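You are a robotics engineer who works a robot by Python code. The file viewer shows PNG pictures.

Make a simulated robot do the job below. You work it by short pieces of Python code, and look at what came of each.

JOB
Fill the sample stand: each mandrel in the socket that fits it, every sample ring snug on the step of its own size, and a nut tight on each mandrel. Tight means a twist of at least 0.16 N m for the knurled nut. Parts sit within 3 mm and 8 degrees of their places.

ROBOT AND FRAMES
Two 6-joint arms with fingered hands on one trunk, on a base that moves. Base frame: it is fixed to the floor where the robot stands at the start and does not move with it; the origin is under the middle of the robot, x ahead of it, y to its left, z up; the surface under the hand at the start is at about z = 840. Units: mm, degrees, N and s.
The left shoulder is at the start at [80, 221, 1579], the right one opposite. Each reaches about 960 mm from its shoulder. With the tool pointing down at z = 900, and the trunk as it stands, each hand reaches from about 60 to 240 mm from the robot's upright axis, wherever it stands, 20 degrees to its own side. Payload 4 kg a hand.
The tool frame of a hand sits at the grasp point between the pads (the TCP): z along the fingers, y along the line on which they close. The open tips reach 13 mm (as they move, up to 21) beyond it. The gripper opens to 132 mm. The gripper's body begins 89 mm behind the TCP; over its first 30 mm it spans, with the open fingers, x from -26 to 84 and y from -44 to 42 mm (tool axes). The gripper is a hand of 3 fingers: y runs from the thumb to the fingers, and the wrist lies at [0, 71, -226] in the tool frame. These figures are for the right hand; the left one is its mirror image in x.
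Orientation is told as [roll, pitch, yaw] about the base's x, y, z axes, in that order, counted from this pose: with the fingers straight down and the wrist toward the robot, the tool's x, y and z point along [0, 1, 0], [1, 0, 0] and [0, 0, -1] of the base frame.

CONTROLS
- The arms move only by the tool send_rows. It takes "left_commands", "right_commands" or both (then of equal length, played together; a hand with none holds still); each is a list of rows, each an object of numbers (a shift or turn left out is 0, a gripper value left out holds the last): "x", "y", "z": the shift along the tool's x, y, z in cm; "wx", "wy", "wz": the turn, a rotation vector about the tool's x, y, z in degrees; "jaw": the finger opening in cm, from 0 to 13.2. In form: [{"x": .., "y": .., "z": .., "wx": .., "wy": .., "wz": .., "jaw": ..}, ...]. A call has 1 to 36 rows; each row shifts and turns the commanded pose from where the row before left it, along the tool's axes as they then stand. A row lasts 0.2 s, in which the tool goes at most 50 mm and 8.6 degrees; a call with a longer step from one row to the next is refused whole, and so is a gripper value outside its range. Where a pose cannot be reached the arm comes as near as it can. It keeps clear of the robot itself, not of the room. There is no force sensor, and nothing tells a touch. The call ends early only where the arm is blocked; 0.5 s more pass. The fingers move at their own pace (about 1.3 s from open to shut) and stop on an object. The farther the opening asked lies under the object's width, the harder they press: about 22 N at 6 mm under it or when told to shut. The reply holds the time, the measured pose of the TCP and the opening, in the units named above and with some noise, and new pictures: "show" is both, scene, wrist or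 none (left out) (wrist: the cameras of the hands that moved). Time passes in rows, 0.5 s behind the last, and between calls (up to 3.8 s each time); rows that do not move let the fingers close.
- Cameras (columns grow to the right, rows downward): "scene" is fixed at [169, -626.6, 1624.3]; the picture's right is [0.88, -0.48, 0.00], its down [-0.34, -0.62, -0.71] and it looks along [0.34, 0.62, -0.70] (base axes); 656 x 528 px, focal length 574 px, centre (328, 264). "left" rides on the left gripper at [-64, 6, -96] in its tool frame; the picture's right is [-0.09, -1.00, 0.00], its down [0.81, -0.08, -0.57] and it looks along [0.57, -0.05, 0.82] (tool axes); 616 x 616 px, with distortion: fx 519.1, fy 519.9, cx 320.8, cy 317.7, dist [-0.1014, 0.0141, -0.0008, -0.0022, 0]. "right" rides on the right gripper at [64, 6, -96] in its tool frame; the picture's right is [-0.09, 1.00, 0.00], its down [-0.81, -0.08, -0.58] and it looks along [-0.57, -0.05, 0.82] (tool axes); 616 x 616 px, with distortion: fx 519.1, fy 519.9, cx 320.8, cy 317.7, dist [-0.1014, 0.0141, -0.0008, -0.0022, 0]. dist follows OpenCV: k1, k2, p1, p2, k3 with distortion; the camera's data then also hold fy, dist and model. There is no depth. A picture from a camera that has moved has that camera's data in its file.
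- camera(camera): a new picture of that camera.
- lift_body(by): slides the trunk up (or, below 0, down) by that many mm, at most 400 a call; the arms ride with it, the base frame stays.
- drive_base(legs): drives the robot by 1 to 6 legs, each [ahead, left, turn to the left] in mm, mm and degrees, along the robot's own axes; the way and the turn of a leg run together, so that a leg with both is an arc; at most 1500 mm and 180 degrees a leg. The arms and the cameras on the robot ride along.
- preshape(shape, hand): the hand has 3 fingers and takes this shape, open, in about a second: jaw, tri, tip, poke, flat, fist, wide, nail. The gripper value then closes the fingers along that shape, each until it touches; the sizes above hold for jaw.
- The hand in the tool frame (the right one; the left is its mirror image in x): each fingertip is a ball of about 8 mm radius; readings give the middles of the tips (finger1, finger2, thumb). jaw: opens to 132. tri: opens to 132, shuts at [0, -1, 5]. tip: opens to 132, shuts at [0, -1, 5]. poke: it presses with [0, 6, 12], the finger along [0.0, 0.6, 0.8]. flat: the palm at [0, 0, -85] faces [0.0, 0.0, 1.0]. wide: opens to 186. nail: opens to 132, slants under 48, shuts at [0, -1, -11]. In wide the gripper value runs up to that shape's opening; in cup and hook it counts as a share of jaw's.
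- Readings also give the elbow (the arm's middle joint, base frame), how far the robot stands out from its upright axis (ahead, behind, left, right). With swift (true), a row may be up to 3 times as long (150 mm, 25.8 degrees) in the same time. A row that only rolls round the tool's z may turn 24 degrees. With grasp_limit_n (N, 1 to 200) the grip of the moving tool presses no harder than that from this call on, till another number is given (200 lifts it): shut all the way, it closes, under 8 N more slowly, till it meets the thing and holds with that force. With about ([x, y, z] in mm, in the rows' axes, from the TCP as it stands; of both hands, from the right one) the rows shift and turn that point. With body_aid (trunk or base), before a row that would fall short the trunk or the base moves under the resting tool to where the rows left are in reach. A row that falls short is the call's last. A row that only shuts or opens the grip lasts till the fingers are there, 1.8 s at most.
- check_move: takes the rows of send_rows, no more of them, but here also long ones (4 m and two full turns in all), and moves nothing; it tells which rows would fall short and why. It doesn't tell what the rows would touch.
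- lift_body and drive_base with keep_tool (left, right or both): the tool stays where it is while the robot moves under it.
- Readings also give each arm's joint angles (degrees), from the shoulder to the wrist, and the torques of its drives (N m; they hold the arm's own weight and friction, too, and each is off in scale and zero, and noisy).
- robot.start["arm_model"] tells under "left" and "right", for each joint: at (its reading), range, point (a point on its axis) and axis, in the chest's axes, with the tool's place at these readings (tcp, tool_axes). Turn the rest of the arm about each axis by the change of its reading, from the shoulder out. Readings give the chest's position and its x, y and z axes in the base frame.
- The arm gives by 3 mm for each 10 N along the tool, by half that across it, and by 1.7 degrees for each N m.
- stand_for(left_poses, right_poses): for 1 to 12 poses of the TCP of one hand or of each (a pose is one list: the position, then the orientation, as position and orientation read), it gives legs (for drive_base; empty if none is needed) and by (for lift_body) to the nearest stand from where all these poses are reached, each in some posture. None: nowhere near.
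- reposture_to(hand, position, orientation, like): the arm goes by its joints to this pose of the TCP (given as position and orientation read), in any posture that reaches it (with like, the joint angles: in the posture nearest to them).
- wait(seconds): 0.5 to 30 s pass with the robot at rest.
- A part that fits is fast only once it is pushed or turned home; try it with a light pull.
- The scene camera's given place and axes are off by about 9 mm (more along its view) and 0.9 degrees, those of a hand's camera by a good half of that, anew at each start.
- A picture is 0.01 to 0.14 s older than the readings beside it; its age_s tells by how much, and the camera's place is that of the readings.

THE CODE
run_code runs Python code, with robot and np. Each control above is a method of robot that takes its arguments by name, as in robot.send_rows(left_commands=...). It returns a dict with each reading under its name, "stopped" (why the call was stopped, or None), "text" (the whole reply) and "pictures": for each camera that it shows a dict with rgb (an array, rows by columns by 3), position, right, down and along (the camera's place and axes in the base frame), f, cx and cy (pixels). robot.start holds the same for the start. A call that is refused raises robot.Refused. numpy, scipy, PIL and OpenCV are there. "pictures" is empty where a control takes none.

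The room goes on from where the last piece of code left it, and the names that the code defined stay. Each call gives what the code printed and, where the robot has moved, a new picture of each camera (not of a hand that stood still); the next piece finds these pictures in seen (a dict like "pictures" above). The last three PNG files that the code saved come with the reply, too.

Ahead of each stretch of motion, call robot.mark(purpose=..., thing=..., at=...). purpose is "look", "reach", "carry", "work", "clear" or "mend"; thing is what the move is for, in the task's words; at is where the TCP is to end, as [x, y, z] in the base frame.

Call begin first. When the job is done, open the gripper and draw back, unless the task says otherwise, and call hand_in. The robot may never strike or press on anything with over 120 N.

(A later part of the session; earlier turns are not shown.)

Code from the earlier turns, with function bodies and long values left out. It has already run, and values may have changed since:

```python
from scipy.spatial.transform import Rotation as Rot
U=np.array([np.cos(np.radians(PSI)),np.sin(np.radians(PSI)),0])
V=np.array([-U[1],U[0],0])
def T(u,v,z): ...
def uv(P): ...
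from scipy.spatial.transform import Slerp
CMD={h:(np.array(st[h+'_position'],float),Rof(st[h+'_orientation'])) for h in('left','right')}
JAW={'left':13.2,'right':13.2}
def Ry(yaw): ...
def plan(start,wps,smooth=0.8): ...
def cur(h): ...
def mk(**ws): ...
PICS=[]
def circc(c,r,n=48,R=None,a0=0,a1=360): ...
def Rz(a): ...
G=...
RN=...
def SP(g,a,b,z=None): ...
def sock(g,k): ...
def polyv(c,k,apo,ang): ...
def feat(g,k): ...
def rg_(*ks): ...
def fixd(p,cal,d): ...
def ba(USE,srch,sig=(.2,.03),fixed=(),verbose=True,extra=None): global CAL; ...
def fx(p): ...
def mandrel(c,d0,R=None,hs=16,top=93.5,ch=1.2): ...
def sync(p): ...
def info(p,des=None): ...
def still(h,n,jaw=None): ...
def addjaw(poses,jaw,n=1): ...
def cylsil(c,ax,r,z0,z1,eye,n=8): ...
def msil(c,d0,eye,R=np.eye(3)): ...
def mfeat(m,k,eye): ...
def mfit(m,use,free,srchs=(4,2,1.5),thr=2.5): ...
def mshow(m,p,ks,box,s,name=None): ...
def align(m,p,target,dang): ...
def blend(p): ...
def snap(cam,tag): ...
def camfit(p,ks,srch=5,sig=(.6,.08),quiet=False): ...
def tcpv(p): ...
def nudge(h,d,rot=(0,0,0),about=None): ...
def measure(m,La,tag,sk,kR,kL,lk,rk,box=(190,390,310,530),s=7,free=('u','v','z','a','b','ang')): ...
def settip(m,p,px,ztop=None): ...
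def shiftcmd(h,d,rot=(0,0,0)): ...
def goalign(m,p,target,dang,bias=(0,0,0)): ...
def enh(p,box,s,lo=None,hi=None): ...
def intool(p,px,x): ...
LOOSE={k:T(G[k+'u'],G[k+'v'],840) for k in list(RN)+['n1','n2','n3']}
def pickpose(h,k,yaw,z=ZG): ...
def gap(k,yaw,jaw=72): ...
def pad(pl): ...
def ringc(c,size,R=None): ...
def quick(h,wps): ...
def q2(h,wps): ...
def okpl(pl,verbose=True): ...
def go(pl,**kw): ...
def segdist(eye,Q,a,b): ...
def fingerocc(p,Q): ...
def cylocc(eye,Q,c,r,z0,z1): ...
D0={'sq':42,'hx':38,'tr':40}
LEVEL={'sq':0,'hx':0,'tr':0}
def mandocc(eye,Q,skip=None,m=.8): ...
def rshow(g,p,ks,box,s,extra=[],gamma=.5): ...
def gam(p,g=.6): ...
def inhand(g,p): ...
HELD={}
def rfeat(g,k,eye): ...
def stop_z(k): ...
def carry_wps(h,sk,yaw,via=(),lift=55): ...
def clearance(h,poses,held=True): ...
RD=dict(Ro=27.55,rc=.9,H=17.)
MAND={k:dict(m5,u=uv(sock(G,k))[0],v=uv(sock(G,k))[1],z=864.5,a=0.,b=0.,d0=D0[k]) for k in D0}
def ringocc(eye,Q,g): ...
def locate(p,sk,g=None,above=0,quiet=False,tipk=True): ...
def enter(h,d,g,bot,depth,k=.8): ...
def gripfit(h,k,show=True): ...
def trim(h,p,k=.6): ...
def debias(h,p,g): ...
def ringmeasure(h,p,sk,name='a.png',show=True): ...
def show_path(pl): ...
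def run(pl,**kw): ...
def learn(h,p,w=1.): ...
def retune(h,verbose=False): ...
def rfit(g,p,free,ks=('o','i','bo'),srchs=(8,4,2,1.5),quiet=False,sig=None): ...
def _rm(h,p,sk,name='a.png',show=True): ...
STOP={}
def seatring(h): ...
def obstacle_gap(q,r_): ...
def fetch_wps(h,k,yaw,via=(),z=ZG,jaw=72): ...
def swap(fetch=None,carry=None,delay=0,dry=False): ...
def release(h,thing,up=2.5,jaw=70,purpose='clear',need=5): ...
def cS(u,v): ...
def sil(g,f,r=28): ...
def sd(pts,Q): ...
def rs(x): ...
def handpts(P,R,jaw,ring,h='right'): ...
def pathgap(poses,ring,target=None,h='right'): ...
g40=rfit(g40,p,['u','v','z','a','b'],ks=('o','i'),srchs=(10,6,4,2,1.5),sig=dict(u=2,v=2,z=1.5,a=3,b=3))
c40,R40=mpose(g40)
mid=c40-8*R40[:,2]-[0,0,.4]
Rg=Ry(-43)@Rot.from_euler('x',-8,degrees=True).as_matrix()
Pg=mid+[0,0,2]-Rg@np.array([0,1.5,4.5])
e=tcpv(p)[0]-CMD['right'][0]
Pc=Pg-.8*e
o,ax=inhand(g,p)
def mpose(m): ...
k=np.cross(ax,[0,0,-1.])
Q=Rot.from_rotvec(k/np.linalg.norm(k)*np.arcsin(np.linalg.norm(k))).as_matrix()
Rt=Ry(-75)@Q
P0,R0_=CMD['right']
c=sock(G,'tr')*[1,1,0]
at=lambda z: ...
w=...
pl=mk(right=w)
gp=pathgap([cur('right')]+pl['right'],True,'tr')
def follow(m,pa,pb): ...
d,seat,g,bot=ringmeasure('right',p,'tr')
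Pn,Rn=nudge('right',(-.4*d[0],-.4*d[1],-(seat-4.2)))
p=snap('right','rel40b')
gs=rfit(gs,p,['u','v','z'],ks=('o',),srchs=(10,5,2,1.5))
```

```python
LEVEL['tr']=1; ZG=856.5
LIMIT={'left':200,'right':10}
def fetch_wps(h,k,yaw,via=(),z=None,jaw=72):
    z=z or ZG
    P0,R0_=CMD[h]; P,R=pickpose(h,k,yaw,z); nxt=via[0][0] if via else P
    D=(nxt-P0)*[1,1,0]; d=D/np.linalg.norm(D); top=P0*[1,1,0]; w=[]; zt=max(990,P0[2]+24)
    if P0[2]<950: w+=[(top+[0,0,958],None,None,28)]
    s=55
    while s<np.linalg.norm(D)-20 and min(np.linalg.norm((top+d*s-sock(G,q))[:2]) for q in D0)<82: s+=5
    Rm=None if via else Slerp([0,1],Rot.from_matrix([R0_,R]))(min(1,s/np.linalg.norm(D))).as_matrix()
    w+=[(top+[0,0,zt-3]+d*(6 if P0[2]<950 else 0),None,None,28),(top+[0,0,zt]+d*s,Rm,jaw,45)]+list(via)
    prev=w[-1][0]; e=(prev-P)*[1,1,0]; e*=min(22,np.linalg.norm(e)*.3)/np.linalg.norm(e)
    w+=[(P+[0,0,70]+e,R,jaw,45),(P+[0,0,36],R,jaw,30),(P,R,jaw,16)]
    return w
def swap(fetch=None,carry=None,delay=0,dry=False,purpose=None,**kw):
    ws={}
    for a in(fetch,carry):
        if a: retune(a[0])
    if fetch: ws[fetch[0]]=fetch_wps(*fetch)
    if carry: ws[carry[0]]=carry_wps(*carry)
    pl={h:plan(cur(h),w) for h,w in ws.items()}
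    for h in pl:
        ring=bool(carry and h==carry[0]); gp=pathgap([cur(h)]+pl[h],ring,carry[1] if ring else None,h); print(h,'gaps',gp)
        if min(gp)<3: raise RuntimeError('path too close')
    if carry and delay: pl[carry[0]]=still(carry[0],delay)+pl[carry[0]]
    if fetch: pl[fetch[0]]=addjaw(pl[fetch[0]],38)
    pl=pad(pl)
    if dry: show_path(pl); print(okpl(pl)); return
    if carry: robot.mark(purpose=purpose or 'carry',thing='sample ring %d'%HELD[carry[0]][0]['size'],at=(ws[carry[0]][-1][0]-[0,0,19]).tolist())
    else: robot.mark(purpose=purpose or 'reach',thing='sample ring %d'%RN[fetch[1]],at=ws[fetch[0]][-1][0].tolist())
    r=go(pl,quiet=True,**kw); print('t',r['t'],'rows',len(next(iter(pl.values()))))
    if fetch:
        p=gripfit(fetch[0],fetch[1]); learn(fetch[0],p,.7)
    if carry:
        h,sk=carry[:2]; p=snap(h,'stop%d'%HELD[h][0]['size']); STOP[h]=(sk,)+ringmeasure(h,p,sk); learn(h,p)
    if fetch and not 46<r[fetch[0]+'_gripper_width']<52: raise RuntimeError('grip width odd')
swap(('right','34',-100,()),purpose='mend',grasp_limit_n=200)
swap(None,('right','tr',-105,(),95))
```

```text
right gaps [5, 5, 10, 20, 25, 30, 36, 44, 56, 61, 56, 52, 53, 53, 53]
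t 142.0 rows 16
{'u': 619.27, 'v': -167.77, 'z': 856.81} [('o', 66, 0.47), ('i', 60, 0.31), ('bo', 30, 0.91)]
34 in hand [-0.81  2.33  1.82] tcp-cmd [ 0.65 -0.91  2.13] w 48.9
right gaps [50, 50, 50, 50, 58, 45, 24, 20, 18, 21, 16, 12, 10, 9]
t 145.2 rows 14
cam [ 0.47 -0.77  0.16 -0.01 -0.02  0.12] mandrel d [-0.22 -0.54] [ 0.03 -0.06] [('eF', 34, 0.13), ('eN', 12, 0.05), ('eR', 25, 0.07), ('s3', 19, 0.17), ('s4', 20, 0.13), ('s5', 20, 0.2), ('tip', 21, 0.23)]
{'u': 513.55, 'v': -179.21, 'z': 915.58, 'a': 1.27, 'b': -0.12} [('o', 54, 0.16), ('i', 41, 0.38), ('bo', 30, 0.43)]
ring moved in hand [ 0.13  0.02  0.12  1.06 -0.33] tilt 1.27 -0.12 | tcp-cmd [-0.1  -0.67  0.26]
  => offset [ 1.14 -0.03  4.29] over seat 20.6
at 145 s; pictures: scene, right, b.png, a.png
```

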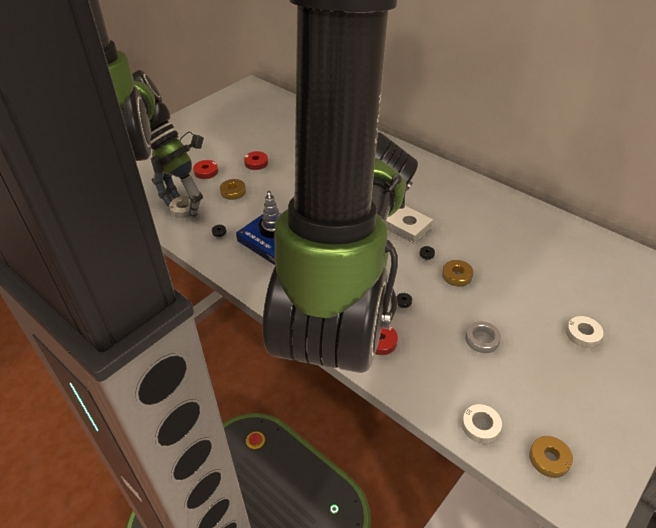

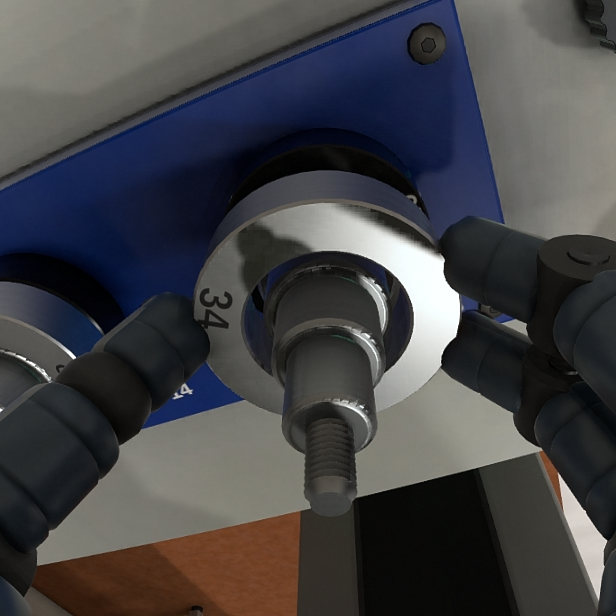

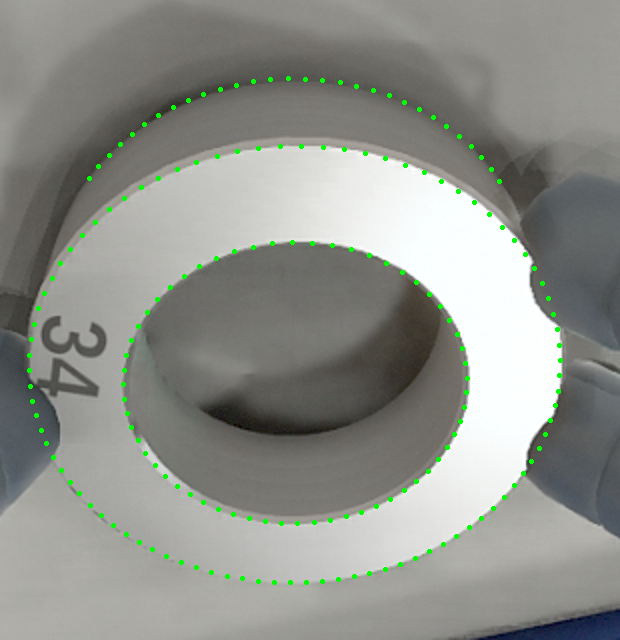

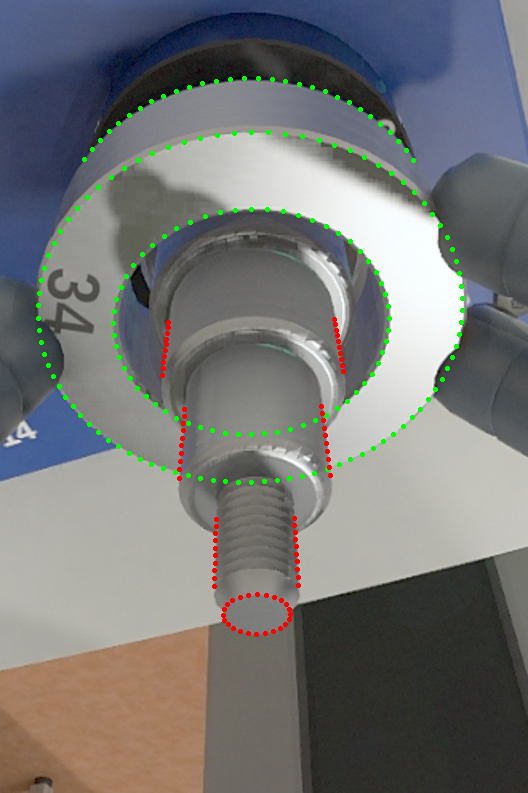

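```python
MAND['tr']['v']-=.45; MAND['tr']['u']-=.15
seatring('right')
swap(('right','36',-95,()),('left','tr',105,[(T(500,200,955),Ry(94),None,45),(T(532,110,992),Ry(98),None,45),(T(525,-60,1000),Ry(102),None,45)],40))
```

```text
cam [ 0.78  0.01  0.49 -0.03 -0.03  0.11] mandrel d [-0.01 -0.16] [ 0.02 -0.03] [('eF', 32, 0.17), ('eN', 16, 0.05), ('eR', 23, 0.08), ('s3', 19, 0.19), ('s4', 19, 0.17), ('s5', 18, 0.14), ('tip', 21, 0.22)]
{'u': 512.87, 'v': -178.95, 'z': 905.23, 'a': 0.44, 'b': -0.09} [('o', 50, 0.23), ('i', 39, 0.35), ('bo', 30, 0.51)]
ring moved in hand [-0.   -0.04  0.06  0.27  0.22] tilt 0.44 -0.09 | tcp-cmd [ 0.33 -0.68 -0.35]
  => offset [ 0.38  0.1  -6.05] over seat 10.2
cam [ 0.01  0.39  0.03 -0.01 -0.05  0.04] mandrel d [-0.05 -0.16] [-0.02  0.01] [('eF', 30, 0.15), ('eN', 18, 0.05), ('eR', 21, 0.09), ('s3', 18, 0.1), ('s4', 19, 0.15), ('s5', 15, 0.29)]
{'u': 512.88, 'v': -179.27, 'z': 895.57, 'a': 0.35, 'b': -0.16} [('o', 51, 0.23), ('i', 18, 0.14)]
ring moved in hand [ 0.14  0.05  0.63 -0.1   0.  ] tilt 0.35 -0.16 | tcp-cmd [ 0.35 -1.01  2.11]
  => offset [  0.42  -0.27 -15.71] over seat 0.6
opened 69.1 [[12.4, 41.4, 5.1], [-12.4, 43.7, 5.3], [0.0, -44.1, 3.9]]
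seated sample ring 34 {'sq': 1, 'hx': 2, 'tr': 2}
right gaps [4, 4, 14, 24, 20, 17, 27, 56, 87, 116, 142, 158, 163, 161, 161]
left gaps [131, 131, 133, 129, 116, 91, 64, 38, 19, 19, 24, 23, 23, 20, 18, 22, 16, 14, 13]
t 154.5 rows 19
{'u': 560.23, 'v': -429.62, 'z': 855.79} [('o', 62, 0.8), ('i', 50, 0.42), ('bo', 28, 0.35)]
36 in hand [-4.12  1.89  0.99] tcp-cmd [ 2.39 -0.18  0.29] w 48.5
cam [ 0.42 -0.43 -0.53 -0.    0.01 -0.03] mandrel d [-0.13 -0.17] [-0.01 -0.03] [('eF', 22, 0.07), ('eN', 6, 0.12), ('eR', 21, 0.05), ('s4', 19, 0.7), ('s5', 20, 0.22), ('tip', 24, 0.18)]
{'u': 512.04, 'v': -177.95, 'z': 931.34, 'a': 0.09, 'b': 0.39} [('o', 54, 0.33), ('i', 39, 0.22), ('bo', 27, 0.3)]
ring moved in hand [ 1.31 -0.41  0.07 -0.05  0.5 ] tilt 0.09 0.39 | tcp-cmd [-2.8   1.03  0.06]
  => offset [-0.66  1.55  3.93] over seat 20.2
at 155 s; pictures: scene, right, left, c.png, b.png, a.png
```

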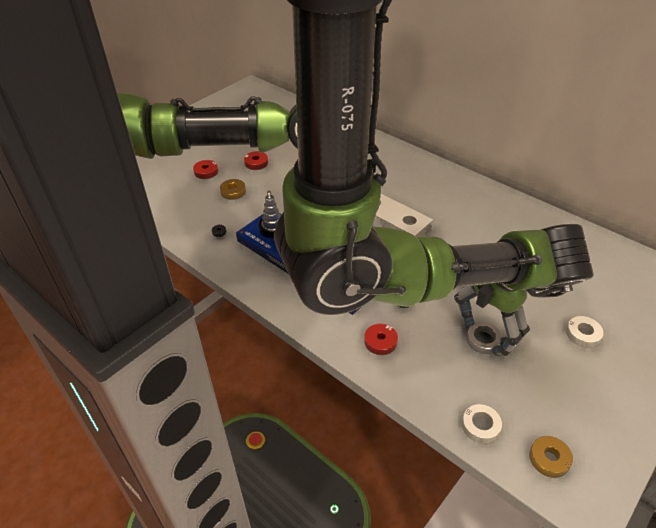

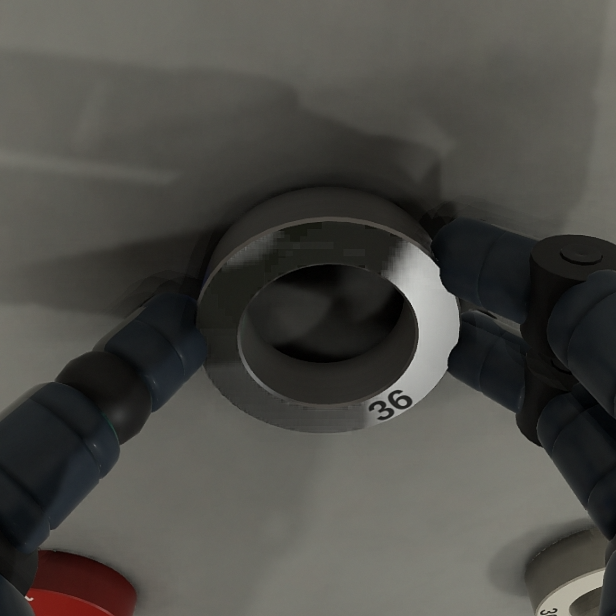

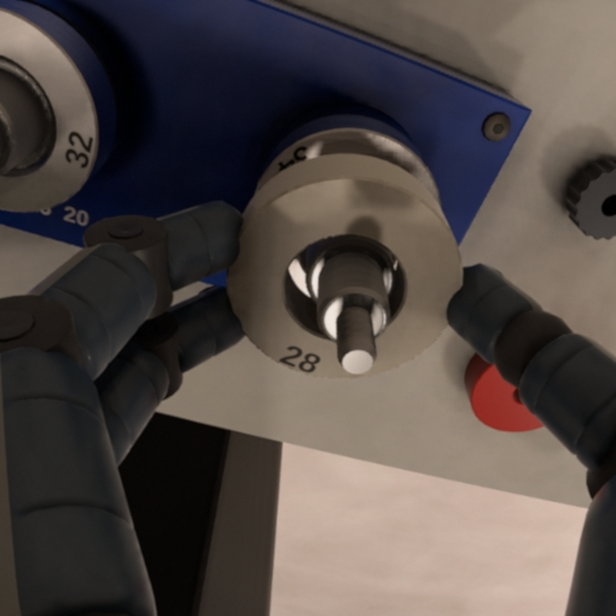

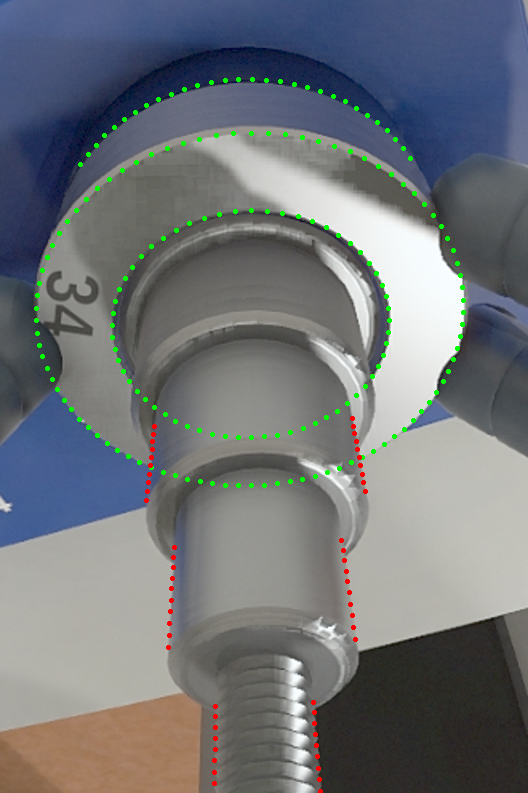

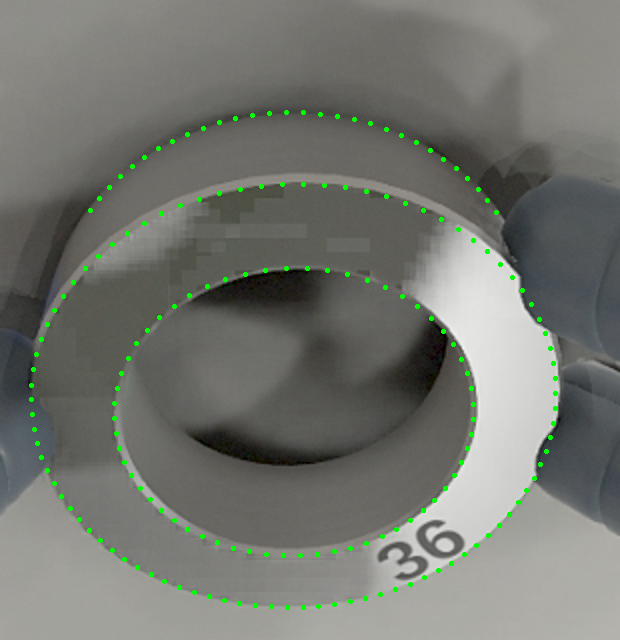

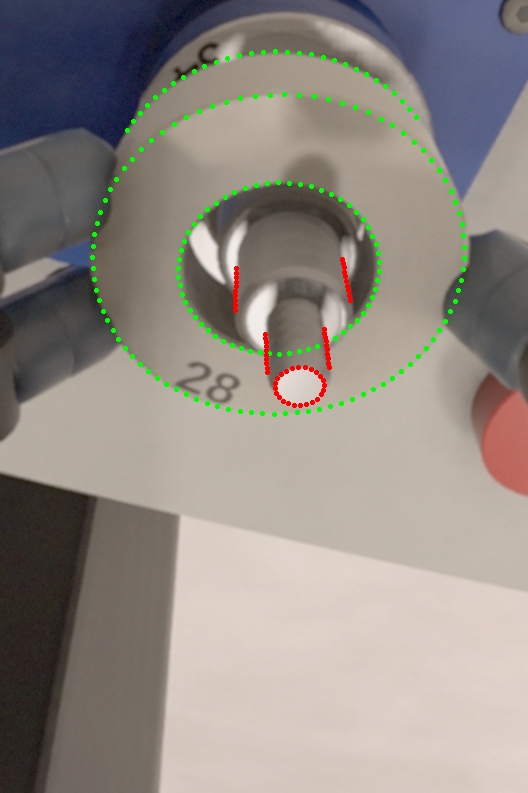

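```python
seatring('left')
swap(('left','24',115,()),('right','sq',-72,[(T(545,-270,992),Ry(-88),None,45),(T(535,-130,1000),Ry(-80),None,45)],55),delay=1)
```

```text
cam [-0.26 -0.04 -0.58 -0.02  0.    0.  ] mandrel d [-0.09 -0.32] [ 0.02 -0.03] [('eF', 23, 0.09), ('eN', 5, 0.01), ('eR', 18, 0.05), ('s4', 18, 0.73), ('s5', 19, 0.34), ('tip', 23, 0.12)]
{'u': 513.73, 'v': -181.06, 'z': 926.97, 'a': 0.15, 'b': 0.56} [('o', 52, 0.22), ('i', 35, 0.17), ('bo', 30, 0.3)]
ring moved in hand [-0.04 -0.04  0.59  0.31  0.49] tilt 0.15 0.56 | tcp-cmd [-1.64 -0.5   4.53]
  => offset [ 0.94 -1.36 -0.44] over seat 15.9
Traceback (most recent call last):
  File "code81", line 2, in <module>
    seatring('left')
    ~~~~~~~~^^^^^^^^
  File "code68", line 29, in seatring
    if d[2]>-3.2: raise RuntimeError('ring did not enter')
                  ^^^^^^^^^^^^^^^^^^^^^^^^^^^^^^^^^^^^^^^^
RuntimeError: ring did not enter
at 156 s; pictures: scene, left, c.png
```

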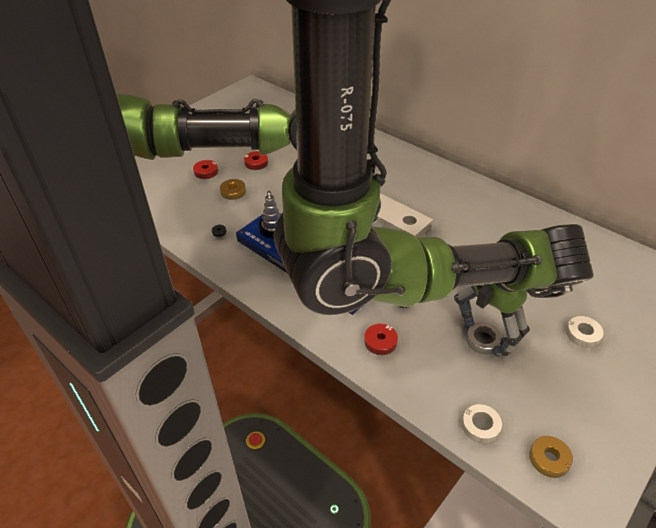

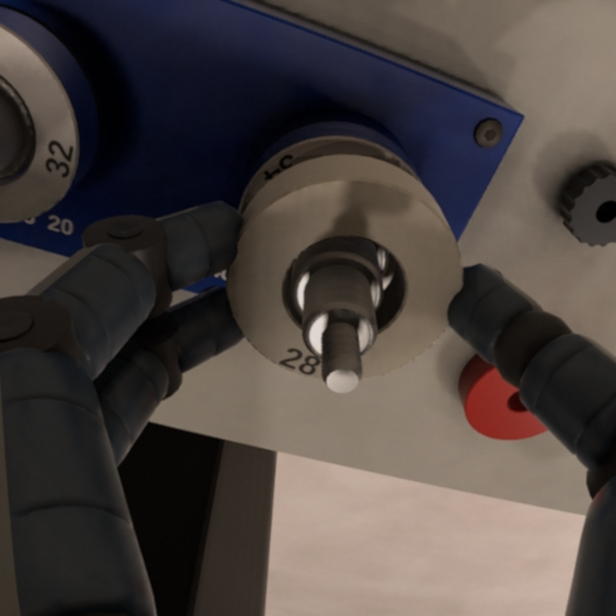

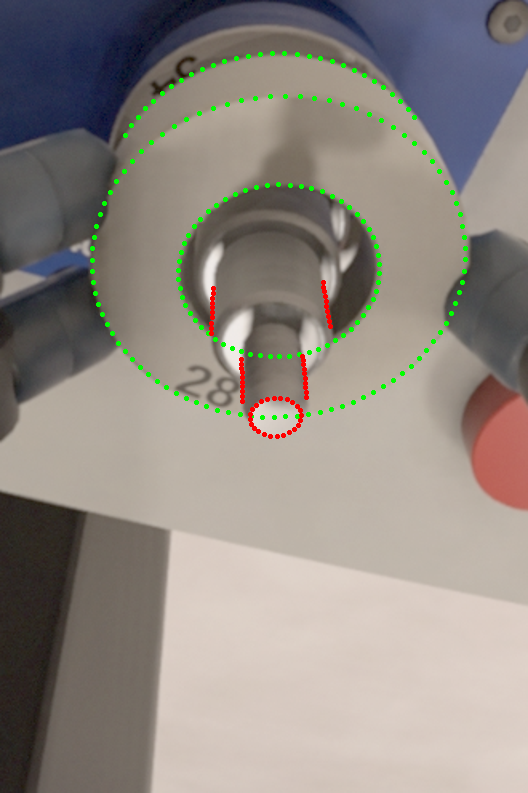

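```python
def enter(h,d,g,bot,depth,k=.7,gain=.72):
    P1,Rn=nudge(h,(-d[0]*gain,-d[1]*gain,-.6),(-g['a']*k,-g['b']*k,0),bot); j=JAW[h]*10
    zs=[0,1.2,2.8,4.6,7,10.5,14.5,18,21,24]; zs=[z for z in zs if z<depth-.6-.8]+[depth-.6]
    return [(P1-[0,0,z],Rn,j) for z in zs]
def finish(h):
    sk,d,seat,g,bot=STOP[h]; nm='sample ring %d'%g['size']
    Pn,Rn=nudge(h,(-.4*np.clip(d[0],-1,1),-.4*np.clip(d[1],-1,1),-(seat+2.5))); robot.mark(purpose='work',thing=nm,at=Pn.tolist())
    r=go(mk(**{h:[(Pn,Rn,None,6)]}),quiet=True)
    p=snap(h,'home%d'%g['size']); d,seat,g,bot=ringmeasure(h,p,sk,'c.png'); STOP[h]=(sk,d,seat,g,bot)
    if abs(seat)>1.6: raise RuntimeError('ring not at its seat')
    release(h,nm); LEVEL[sk]+=1; print('seated',nm,LEVEL)
def check_in(h):
    sk,d,seat,g,bot=STOP[h]; p=snap(h,'in%d'%g['size']); d,seat,g,bot=ringmeasure(h,p,sk,'c.png'); STOP[h]=(sk,d,seat,g,bot)
    if d[2]>-3.2: raise RuntimeError('ring did not enter')
    learn(h,p,.4)
def seatring(h):
    sk,d,seat,g,bot=STOP[h]; assert g['size']==D0[sk]-6*LEVEL[sk]
    if np.hypot(d[0],d[1])>1.9:
        Pn,Rn=nudge(h,(-d[0]*.72,-d[1]*.72,-(d[2]-2)),(-g['a']*.7,-g['b']*.7,0),bot); go({h:[(Pn,Rn,JAW[h]*10)]*2},quiet=True)
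        p=snap(h,'stop%d_'%g['size']); d,seat,g,bot=ringmeasure(h,p,sk,'c.png'); STOP[h]=(sk,d,seat,g,bot)
    go({h:enter(h,d,g,bot,d[2]+5.3)},quiet=True); check_in(h); finish(h)
def reenter(h):
    sk,d,seat,g,bot=STOP[h]; j=JAW[h]*10; e=tcpv(PICS[-1])[0][2]-CMD[h][0][2]
    P1,Rn=nudge(h,(0,0,e+.3)); P2,_=nudge(h,(-.7*d[0],-.7*d[1],e+.6))
    robot.mark(purpose='mend',thing='sample ring %d'%g['size'],at=(P2-[0,0,16]).tolist())
    go({h:[(P1,Rn,j),(P2,Rn,j),(P2-[0,0,.6],Rn,j),(P2-[0,0,2],Rn,j),(P2-[0,0,3.8],Rn,j),(P2-[0,0,5.6],Rn,j)]},quiet=True); check_in(h)
reenter('left'); finish('left')
swap(('left','24',115,()),('right','sq',-72,[(T(545,-270,992),Ry(-88),None,45),(T(535,-130,1000),Ry(-80),None,45)],55),delay=1)
```

```text
cam [-0.2  -0.44  0.   -0.01  0.01  0.03] mandrel d [-0.18 -0.28] [ 0.03 -0.04] [('eF', 23, 0.07), ('eN', 5, 0.07), ('eR', 19, 0.07), ('s4', 17, 0.27), ('s5', 20, 0.25), ('tip', 19, 0.29)]
{'u': 512.81, 'v': -179.77, 'z': 922.48, 'a': 0.14, 'b': 0.19} [('o', 49, 0.32), ('i', 43, 0.21), ('bo', 29, 0.24)]
ring moved in hand [ 0.05 -0.15 -0.52  0.01 -0.49] tilt 0.14 0.19 | tcp-cmd [-1.96 -0.01  1.03]
  => offset [ 0.22 -0.11 -4.93] over seat 11.4
cam [-0.05 -0.12 -0.24 -0.03  0.02  0.05] mandrel d [-0.19 -0.26] [ 0.04 -0.05] [('eF', 24, 0.06), ('eN', 3, 0.29), ('eR', 19, 0.08), ('s4', 18, 0.23), ('s5', 19, 0.19), ('tip', 21, 0.43)]
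{'u': 513.33, 'v': -179.28, 'z': 911.83, 'a': 0.03, 'b': 0.29} [('o', 46, 0.18), ('i', 34, 0.26)]
ring moved in hand [ 0.06  0.26  0.92 -0.08  0.22] tilt 0.03 0.29 | tcp-cmd [-1.41  0.18  3.33]
  => offset [  0.72   0.34 -15.57] over seat 0.7
opened 68.5 [[-12.2, 43.0, 5.0], [12.0, 43.2, 4.5], [0.1, -43.8, 4.2]]
seated sample ring 28 {'sq': 1, 'hx': 2, 'tr': 3}
left gaps [5, 5, 11, 24, 15, 14, 22, 16, 16, 39, 42, 59, 80, 98, 106, 107, 106, 105]
right gaps [165, 165, 165, 156, 130, 102, 77, 48, 25, 20, 23, 23, 23, 21, 19, 22, 15, 11, 8, 7]
t 165.5 rows 21
{'u': 557.82, 'v': 196.18, 'z': 855.85} [('o', 69, 0.35), ('i', 53, 0.53), ('bo', 30, 0.35)]
24 in hand [1.04 0.78 1.46] tcp-cmd [-0.09 -0.83  0.81] w 48.8
cam [-0.59  0.78  0.45 -0.08 -0.08  0.09] mandrel d [0.01 0.01] [-0.   -0.04] [('eF', 31, 0.15), ('eN', 4, 0.11), ('eL', 30, 0.08), ('s3', 19, 0.16), ('s4', 19, 0.35), ('s5', 19, 0.11), ('tip', 24, 0.38)]
{'u': 510.35, 'v': 22.13, 'z': 914.97, 'a': 0.27, 'b': 0.56} [('o', 56, 0.38), ('i', 36, 0.58), ('bo', 29, 0.51)]
ring moved in hand [0.5  1.03 0.38 0.32 0.41] tilt 0.27 0.56 | tcp-cmd [-1.38 -0.3  -0.62]
  => offset [-0.14  1.    3.66] over seat 20.0
at 165 s; pictures: scene, right, left, c.png, b.png, a.png
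```

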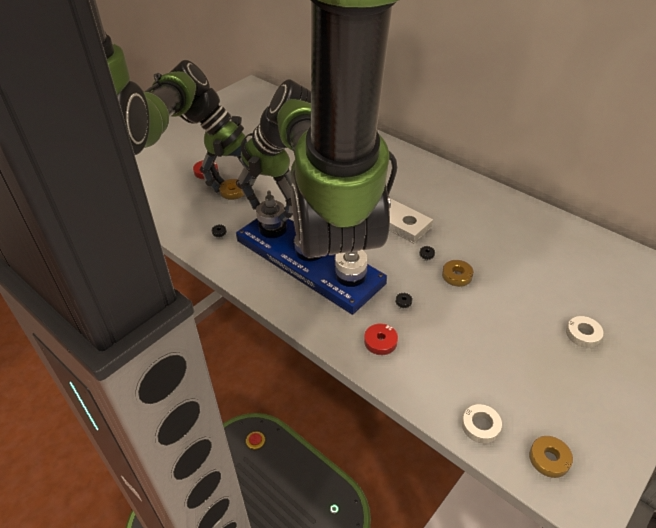

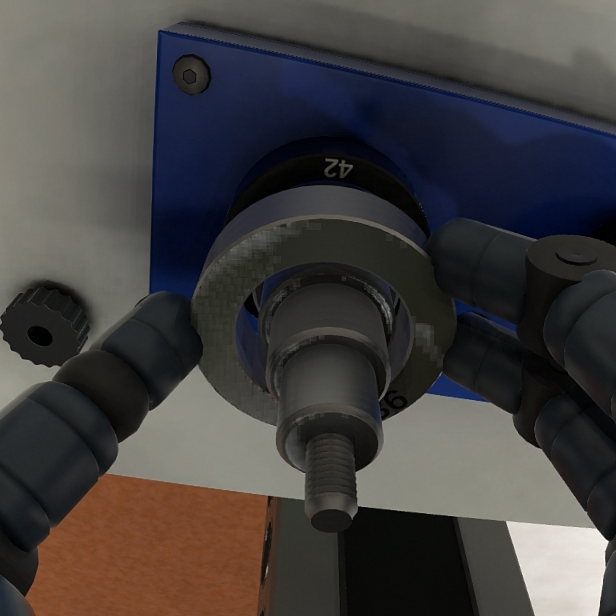

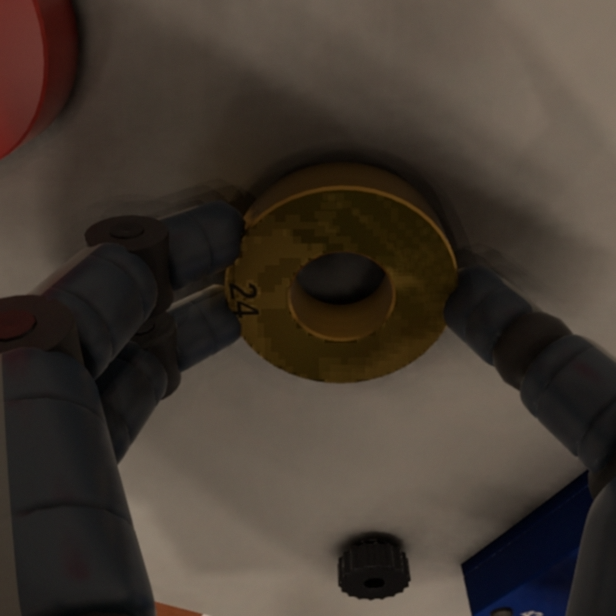

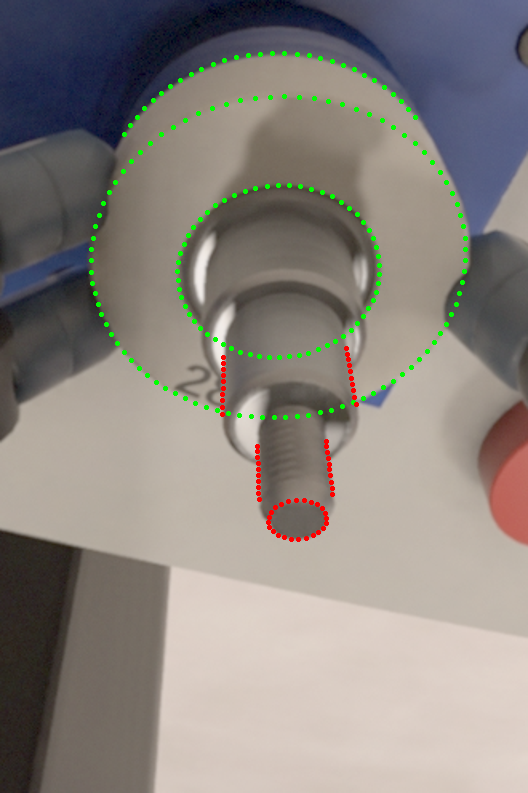

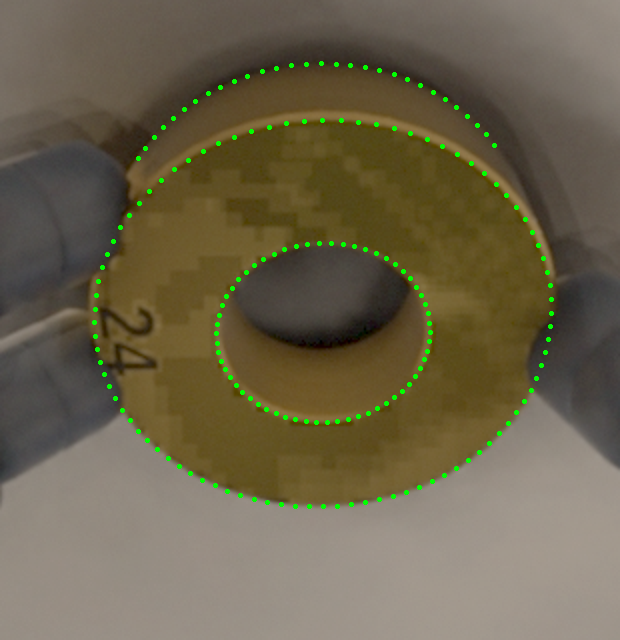

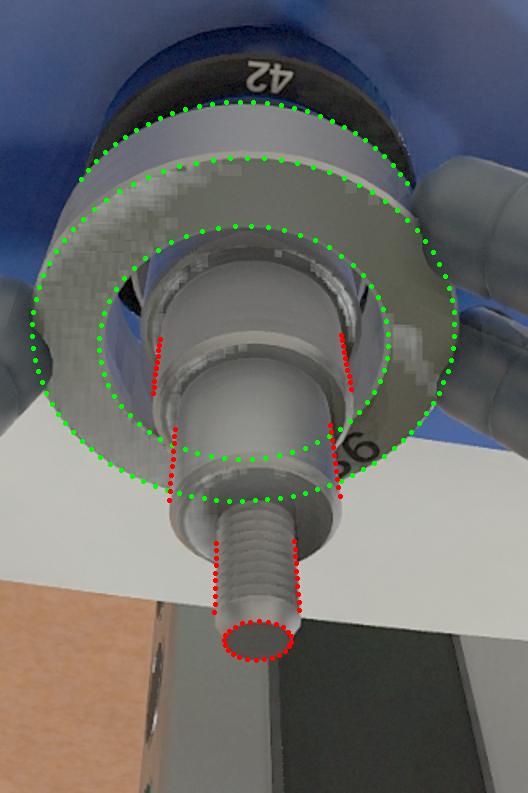

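```python
import inspect
seatring('right')
```

```text
cam [-0.22 -0.7   0.44  0.05 -0.07  0.07] mandrel d [ 0.09 -0.11] [0.01 0.02] [('eF', 30, 0.17), ('eN', 7, 0.3), ('eL', 29, 0.19), ('s3', 19, 0.13), ('s4', 20, 0.32), ('s5', 18, 0.15), ('tip', 7, 0.64)]
{'u': 510.89, 'v': 21.2, 'z': 907.26, 'a': 0.32, 'b': 1.03} [('o', 47, 0.47), ('i', 38, 0.38), ('bo', 29, 0.36)]
ring moved in hand [ 0.02 -0.02  0.12  0.03  0.55] tilt 0.32 1.03 | tcp-cmd [-0.84 -0.55  0.5 ]
  => offset [ 0.15  0.21 -4.05] over seat 12.3
cam [-0.54  0.09  0.37 -0.01 -0.08  0.05] mandrel d [-0.01 -0.02] [-0.01 -0.01] [('eF', 28, 0.42), ('eN', 15, 0.07), ('eL', 27, 0.16), ('s3', 20, 0.22), ('s4', 20, 0.08), ('s5', 10, 0.29)]
{'u': 510.67, 'v': 21.54, 'z': 895.41, 'a': 0.33, 'b': 0.6} [('o', 44, 0.23), ('i', 16, 0.47)]
ring moved in hand [-0.29  0.18  0.46 -0.05 -0.47] tilt 0.33 0.60 | tcp-cmd [-0.7  -0.31  2.94]
  => offset [  0.18   0.45 -15.9 ] over seat 0.4
opened 68.2 [[11.6, 43.2, 5.7], [-12.4, 43.5, 5.3], [0.2, -44.3, 3.9]]
seated sample ring 36 {'sq': 2, 'hx': 2, 'tr': 3}
at 170 s; pictures: scene, right, c.png
```

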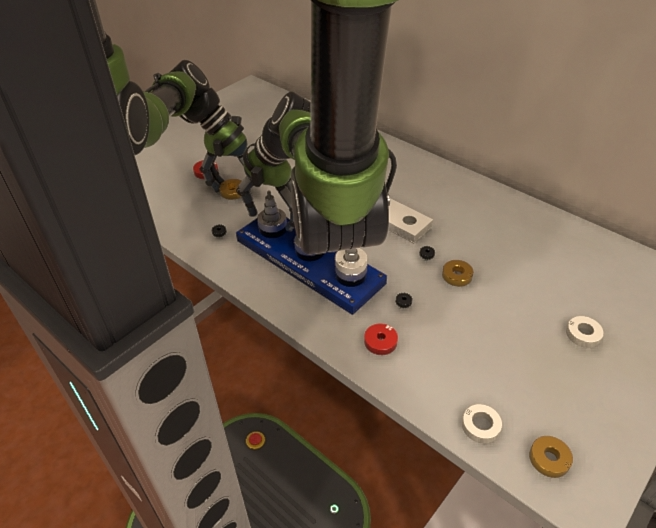

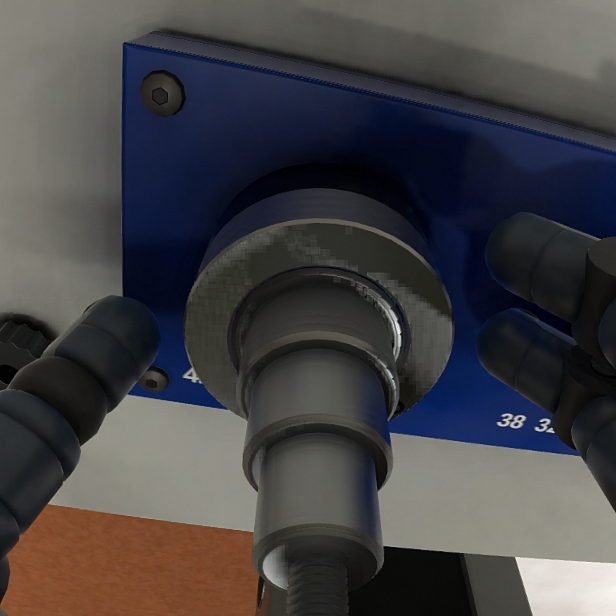

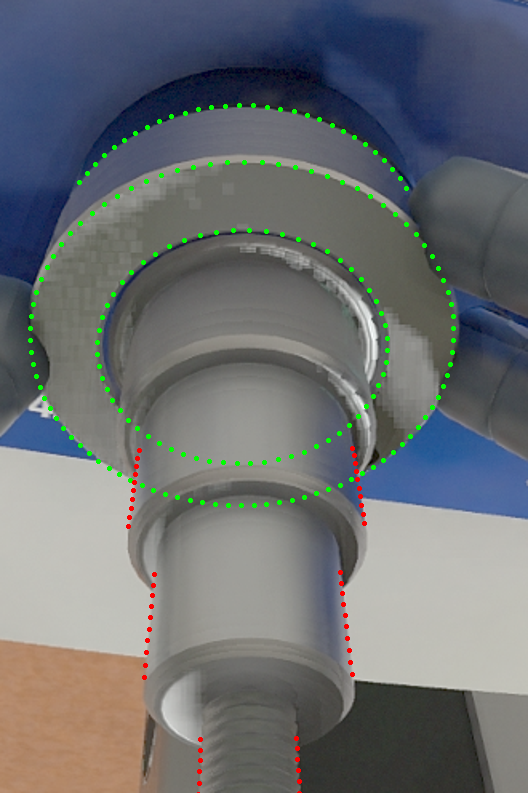

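```python
print({k:uv(v).round() for k,v in LOOSE.items()}, RN)
via=[(T(535,-130,1000),Ry(-80),None,45),(T(535,-290,992),Ry(-88),None,45)]
swap(fetch=('right','30',-95,via),dry=True)
```

```text
{'14': array([ 446., -302.,  840.]), '20': array([ 439., -611.,  840.]), '22': array([ 663., -314.,  840.]), '26': array([ 685., -551.,  840.]), '30': array([ 420., -511.,  840.]), 'r1': array([568., 300., 840.]), 'r2': array([667., 238., 840.]), 'n1': array([448., 113., 840.]), 'n2': array([ 669., -242.,  840.]), 'n3': array([ 540., -280.,  840.])} {'14': 14, '20': 20, '22': 22, '26': 26, '28': 28, '30': 30, '34': 34, '36': 36, '38': 38, '40': 40, '42': 42, '32': 32, '24': 24, 'r1': 16, 'r2': 18}
right gaps [5, 5, 11, 22, 18, 13, 17, 21, 20, 28, 27, 25, 42, 71, 99, 127, 159, 194, 227, 245, 250, 250, 250]
right [[514, 24, 898], [514, 24, 917], [514, 23, 943], [515, 20, 969], [517, 0, 985], [523, -39, 988], [528, -82, 989], [533, -115, 993], [535, -141, 998], [535, -180, 998], [535, -223, 995], [534, -265, 993], [525, -306, 986], [508, -343, 975], [488, -379, 963], [469, -416, 951], [450, -453, 939], [433, -485, 925], [424, -503, 904], [420, -510, 884], [420, -510, 869], [420, -510, 859], [420, -510, 856], [420, -510, 856]]
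CHECK FAILED ["right hand would fall short: row 15 (row 15: the arm would meet the robot's body; short by 18.0 mm and 1.0 degrees; another posture of the arm reaches the last pose; with body_aid the robot looks for a place from which the rows are in reach)"]
False
at 170 s; pictures: scene
```

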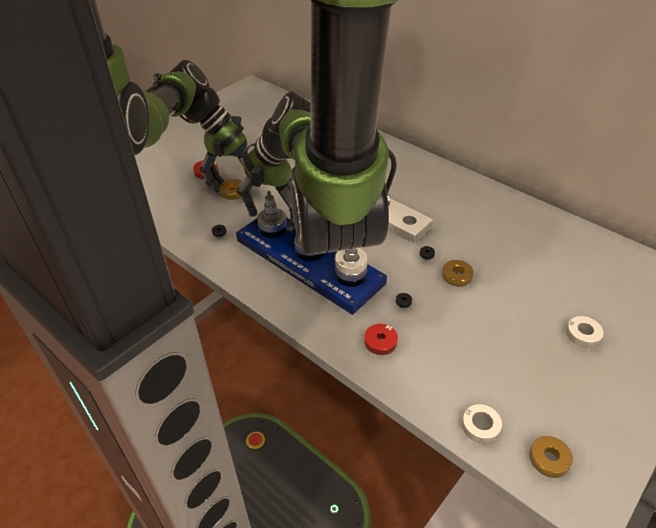

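```python
def tryf(h,k,yaw,via):
    retune(h); pl={h:addjaw(plan(cur(h),fetch_wps(h,k,yaw,via)),38)}
    return okpl(pad(pl)),len(pl[h]),min(pathgap([cur(h)]+pl[h],False,None,h))
for yaw in(-95,-105,-115):
  for v3 in [(515,-400,960),(500,-450,945),(520,-440,945)]:
    via=[(T(535,-130,1000),Ry(-80),None,45),(T(540,-280,990),Ry(-90),None,45),(T(*v3),Ry(yaw),None,45)]
    print(yaw,v3,tryf('right','30',yaw,via))
```

```text
-95 (515, -400, 960) (True, 24, 5)
-95 (500, -450, 945) (True, 24, 5)
-95 (520, -440, 945) (True, 24, 5)
-105 (515, -400, 960) (True, 24, 5)
-105 (500, -450, 945) (True, 24, 5)
-105 (520, -440, 945) (True, 24, 5)
-115 (515, -400, 960) (True, 24, 5)
-115 (500, -450, 945) (True, 24, 5)
-115 (520, -440, 945) (True, 24, 5)
at 170 s; pictures: scene
```

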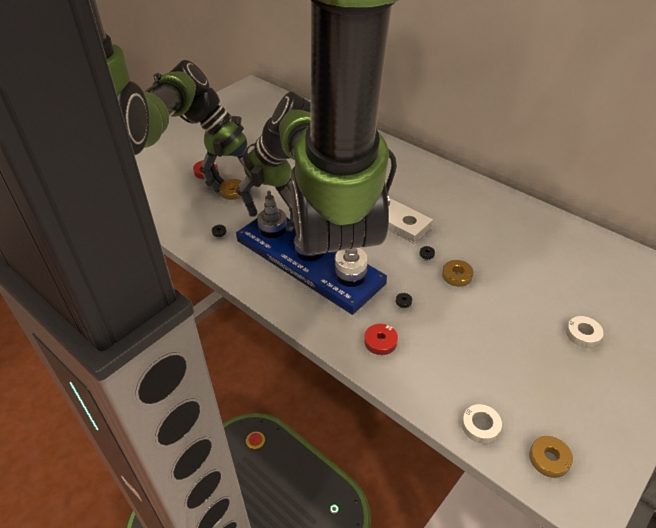

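```python
via=[(T(535,-130,1000),Ry(-80),None,45),(T(540,-280,990),Ry(-90),None,45),(T(505,-420,955),Ry(-97),None,45)]
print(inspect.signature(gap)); print(tryf('right','30',-97,via))
swap(fetch=('right','30',-97,via))
```

```text
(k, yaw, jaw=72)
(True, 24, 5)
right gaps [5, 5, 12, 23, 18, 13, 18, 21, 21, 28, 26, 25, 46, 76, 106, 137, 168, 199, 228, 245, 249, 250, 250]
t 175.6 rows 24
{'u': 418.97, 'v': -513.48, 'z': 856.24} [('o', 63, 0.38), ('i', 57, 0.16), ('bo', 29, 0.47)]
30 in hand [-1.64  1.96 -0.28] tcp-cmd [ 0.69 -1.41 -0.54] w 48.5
at 176 s; pictures: scene, right, b.png
```

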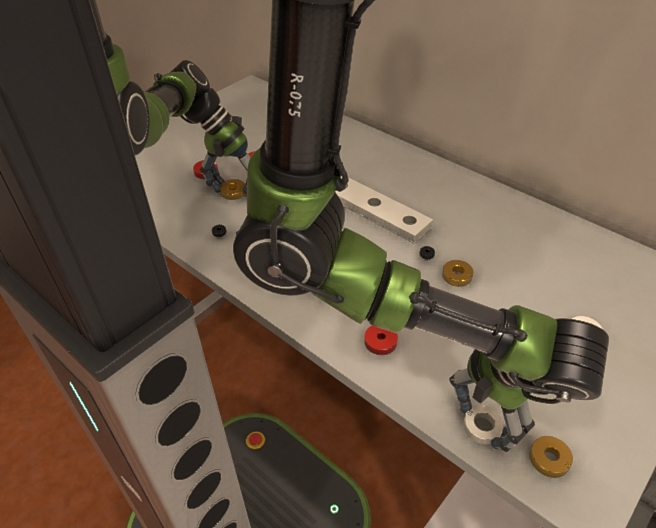

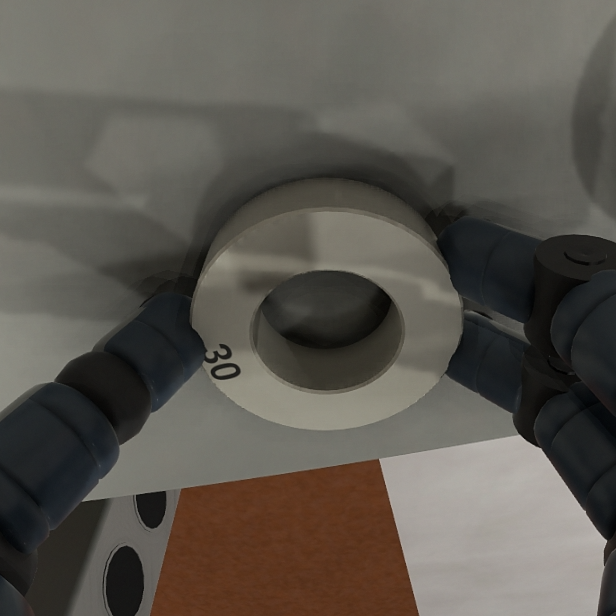

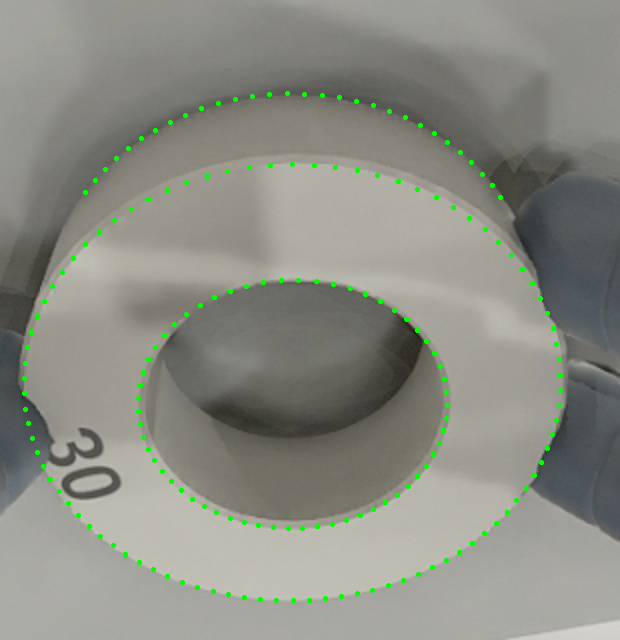

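```python
via=[(T(505,-420,955),Ry(-97),None,45),(T(545,-270,992),Ry(-88),None,45),(T(535,-130,1000),Ry(-80),None,45)]
swap(carry=('right','sq',-72,via,45))
```

```text
right gaps [254, 254, 252, 237, 211, 183, 153, 123, 93, 63, 36, 20, 21, 24, 22, 22, 19, 20, 20, 14, 11, 11]
t 180.5 rows 22
cam [-0.54 -0.4   0.39 -0.01 -0.09  0.1 ] mandrel d [0.08 0.03] [ 0.   -0.01] [('eF', 33, 0.15), ('eL', 35, 0.18), ('s4', 20, 0.22), ('s5', 19, 0.27), ('tip', 24, 0.57)]
{'u': 511.13, 'v': 22.26, 'z': 931.56, 'a': 0.54, 'b': 0.31} [('o', 60, 0.23), ('i', 43, 0.49), ('bo', 29, 0.68)]
ring moved in hand [ 0.71 -0.12  0.08  0.64  0.36] tilt 0.54 0.31 | tcp-cmd [-0.81  0.98  0.27]
  => offset [0.61 1.2  4.26] over seat 20.6
at 181 s; pictures: scene, right, a.png
```

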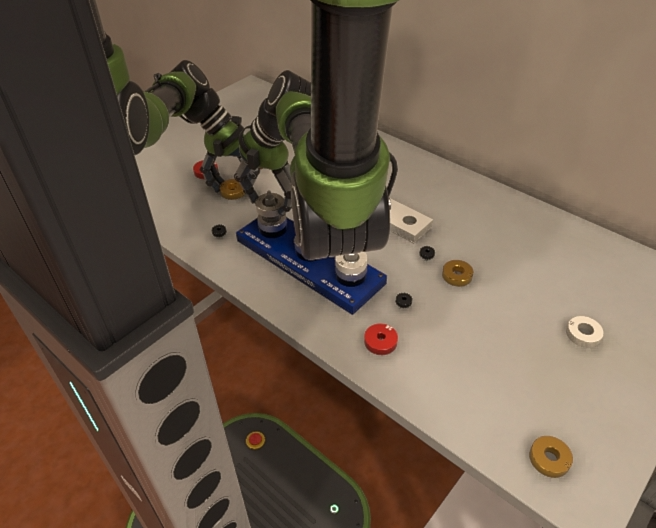

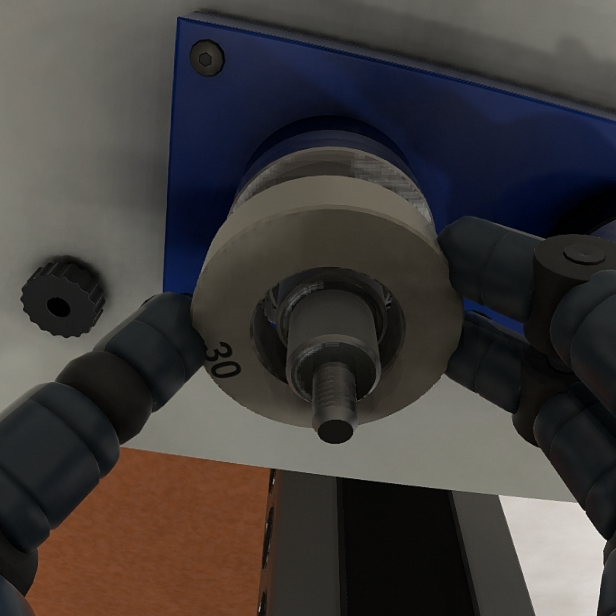

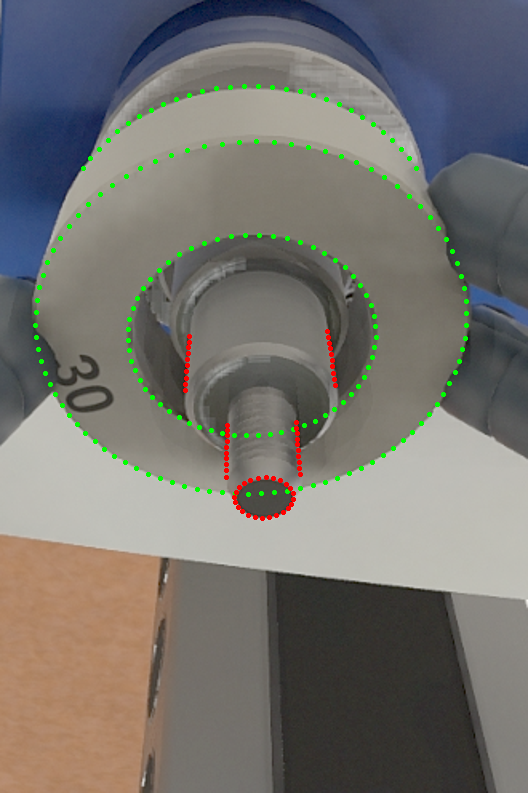

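```python
seatring('right')
```

```text
cam [-0.34 -0.4   0.49 -0.02 -0.07  0.06] mandrel d [ 0.04 -0.04] [-0.01 -0.03] [('eF', 32, 0.12), ('eL', 34, 0.14), ('s4', 19, 0.27), ('s5', 19, 0.21), ('tip', 24, 0.43)]
{'u': 510.78, 'v': 20.75, 'z': 922.55, 'a': 0.2, 'b': 0.72} [('o', 53, 0.16), ('i', 42, 0.38), ('bo', 29, 0.78)]
ring moved in hand [-0.03  0.24  0.12  0.03  0.67] tilt 0.20 0.72 | tcp-cmd [-0.63 -0.02  0.69]
  => offset [ 0.19 -0.35 -4.75] over seat 11.6
cam [ 0.33  0.86  1.39 -0.03 -0.02  0.02] mandrel d [ 0.24 -0.02] [-0.02  0.  ] [('eF', 30, 0.22), ('eN', 5, 0.07), ('eL', 31, 0.14), ('s4', 18, 0.18), ('s5', 19, 0.14), ('tip', 24, 0.32)]
{'u': 511.31, 'v': 21.02, 'z': 911.3, 'a': -0.0, 'b': 0.23} [('o', 53, 0.22), ('i', 27, 0.27)]
ring moved in hand [-0.04  0.01  0.56 -0.13 -0.47] tilt -0.00 0.23 | tcp-cmd [0.02 0.11 2.94]
  => offset [  0.64  -0.15 -16.  ] over seat 0.3
opened 69.4 [[12.0, 41.1, 5.0], [-11.8, 43.6, 5.4], [-0.1, -43.7, 3.3]]
seated sample ring 30 {'sq': 3, 'hx': 2, 'tr': 3}
at 185 s; pictures: scene, right, c.png
```

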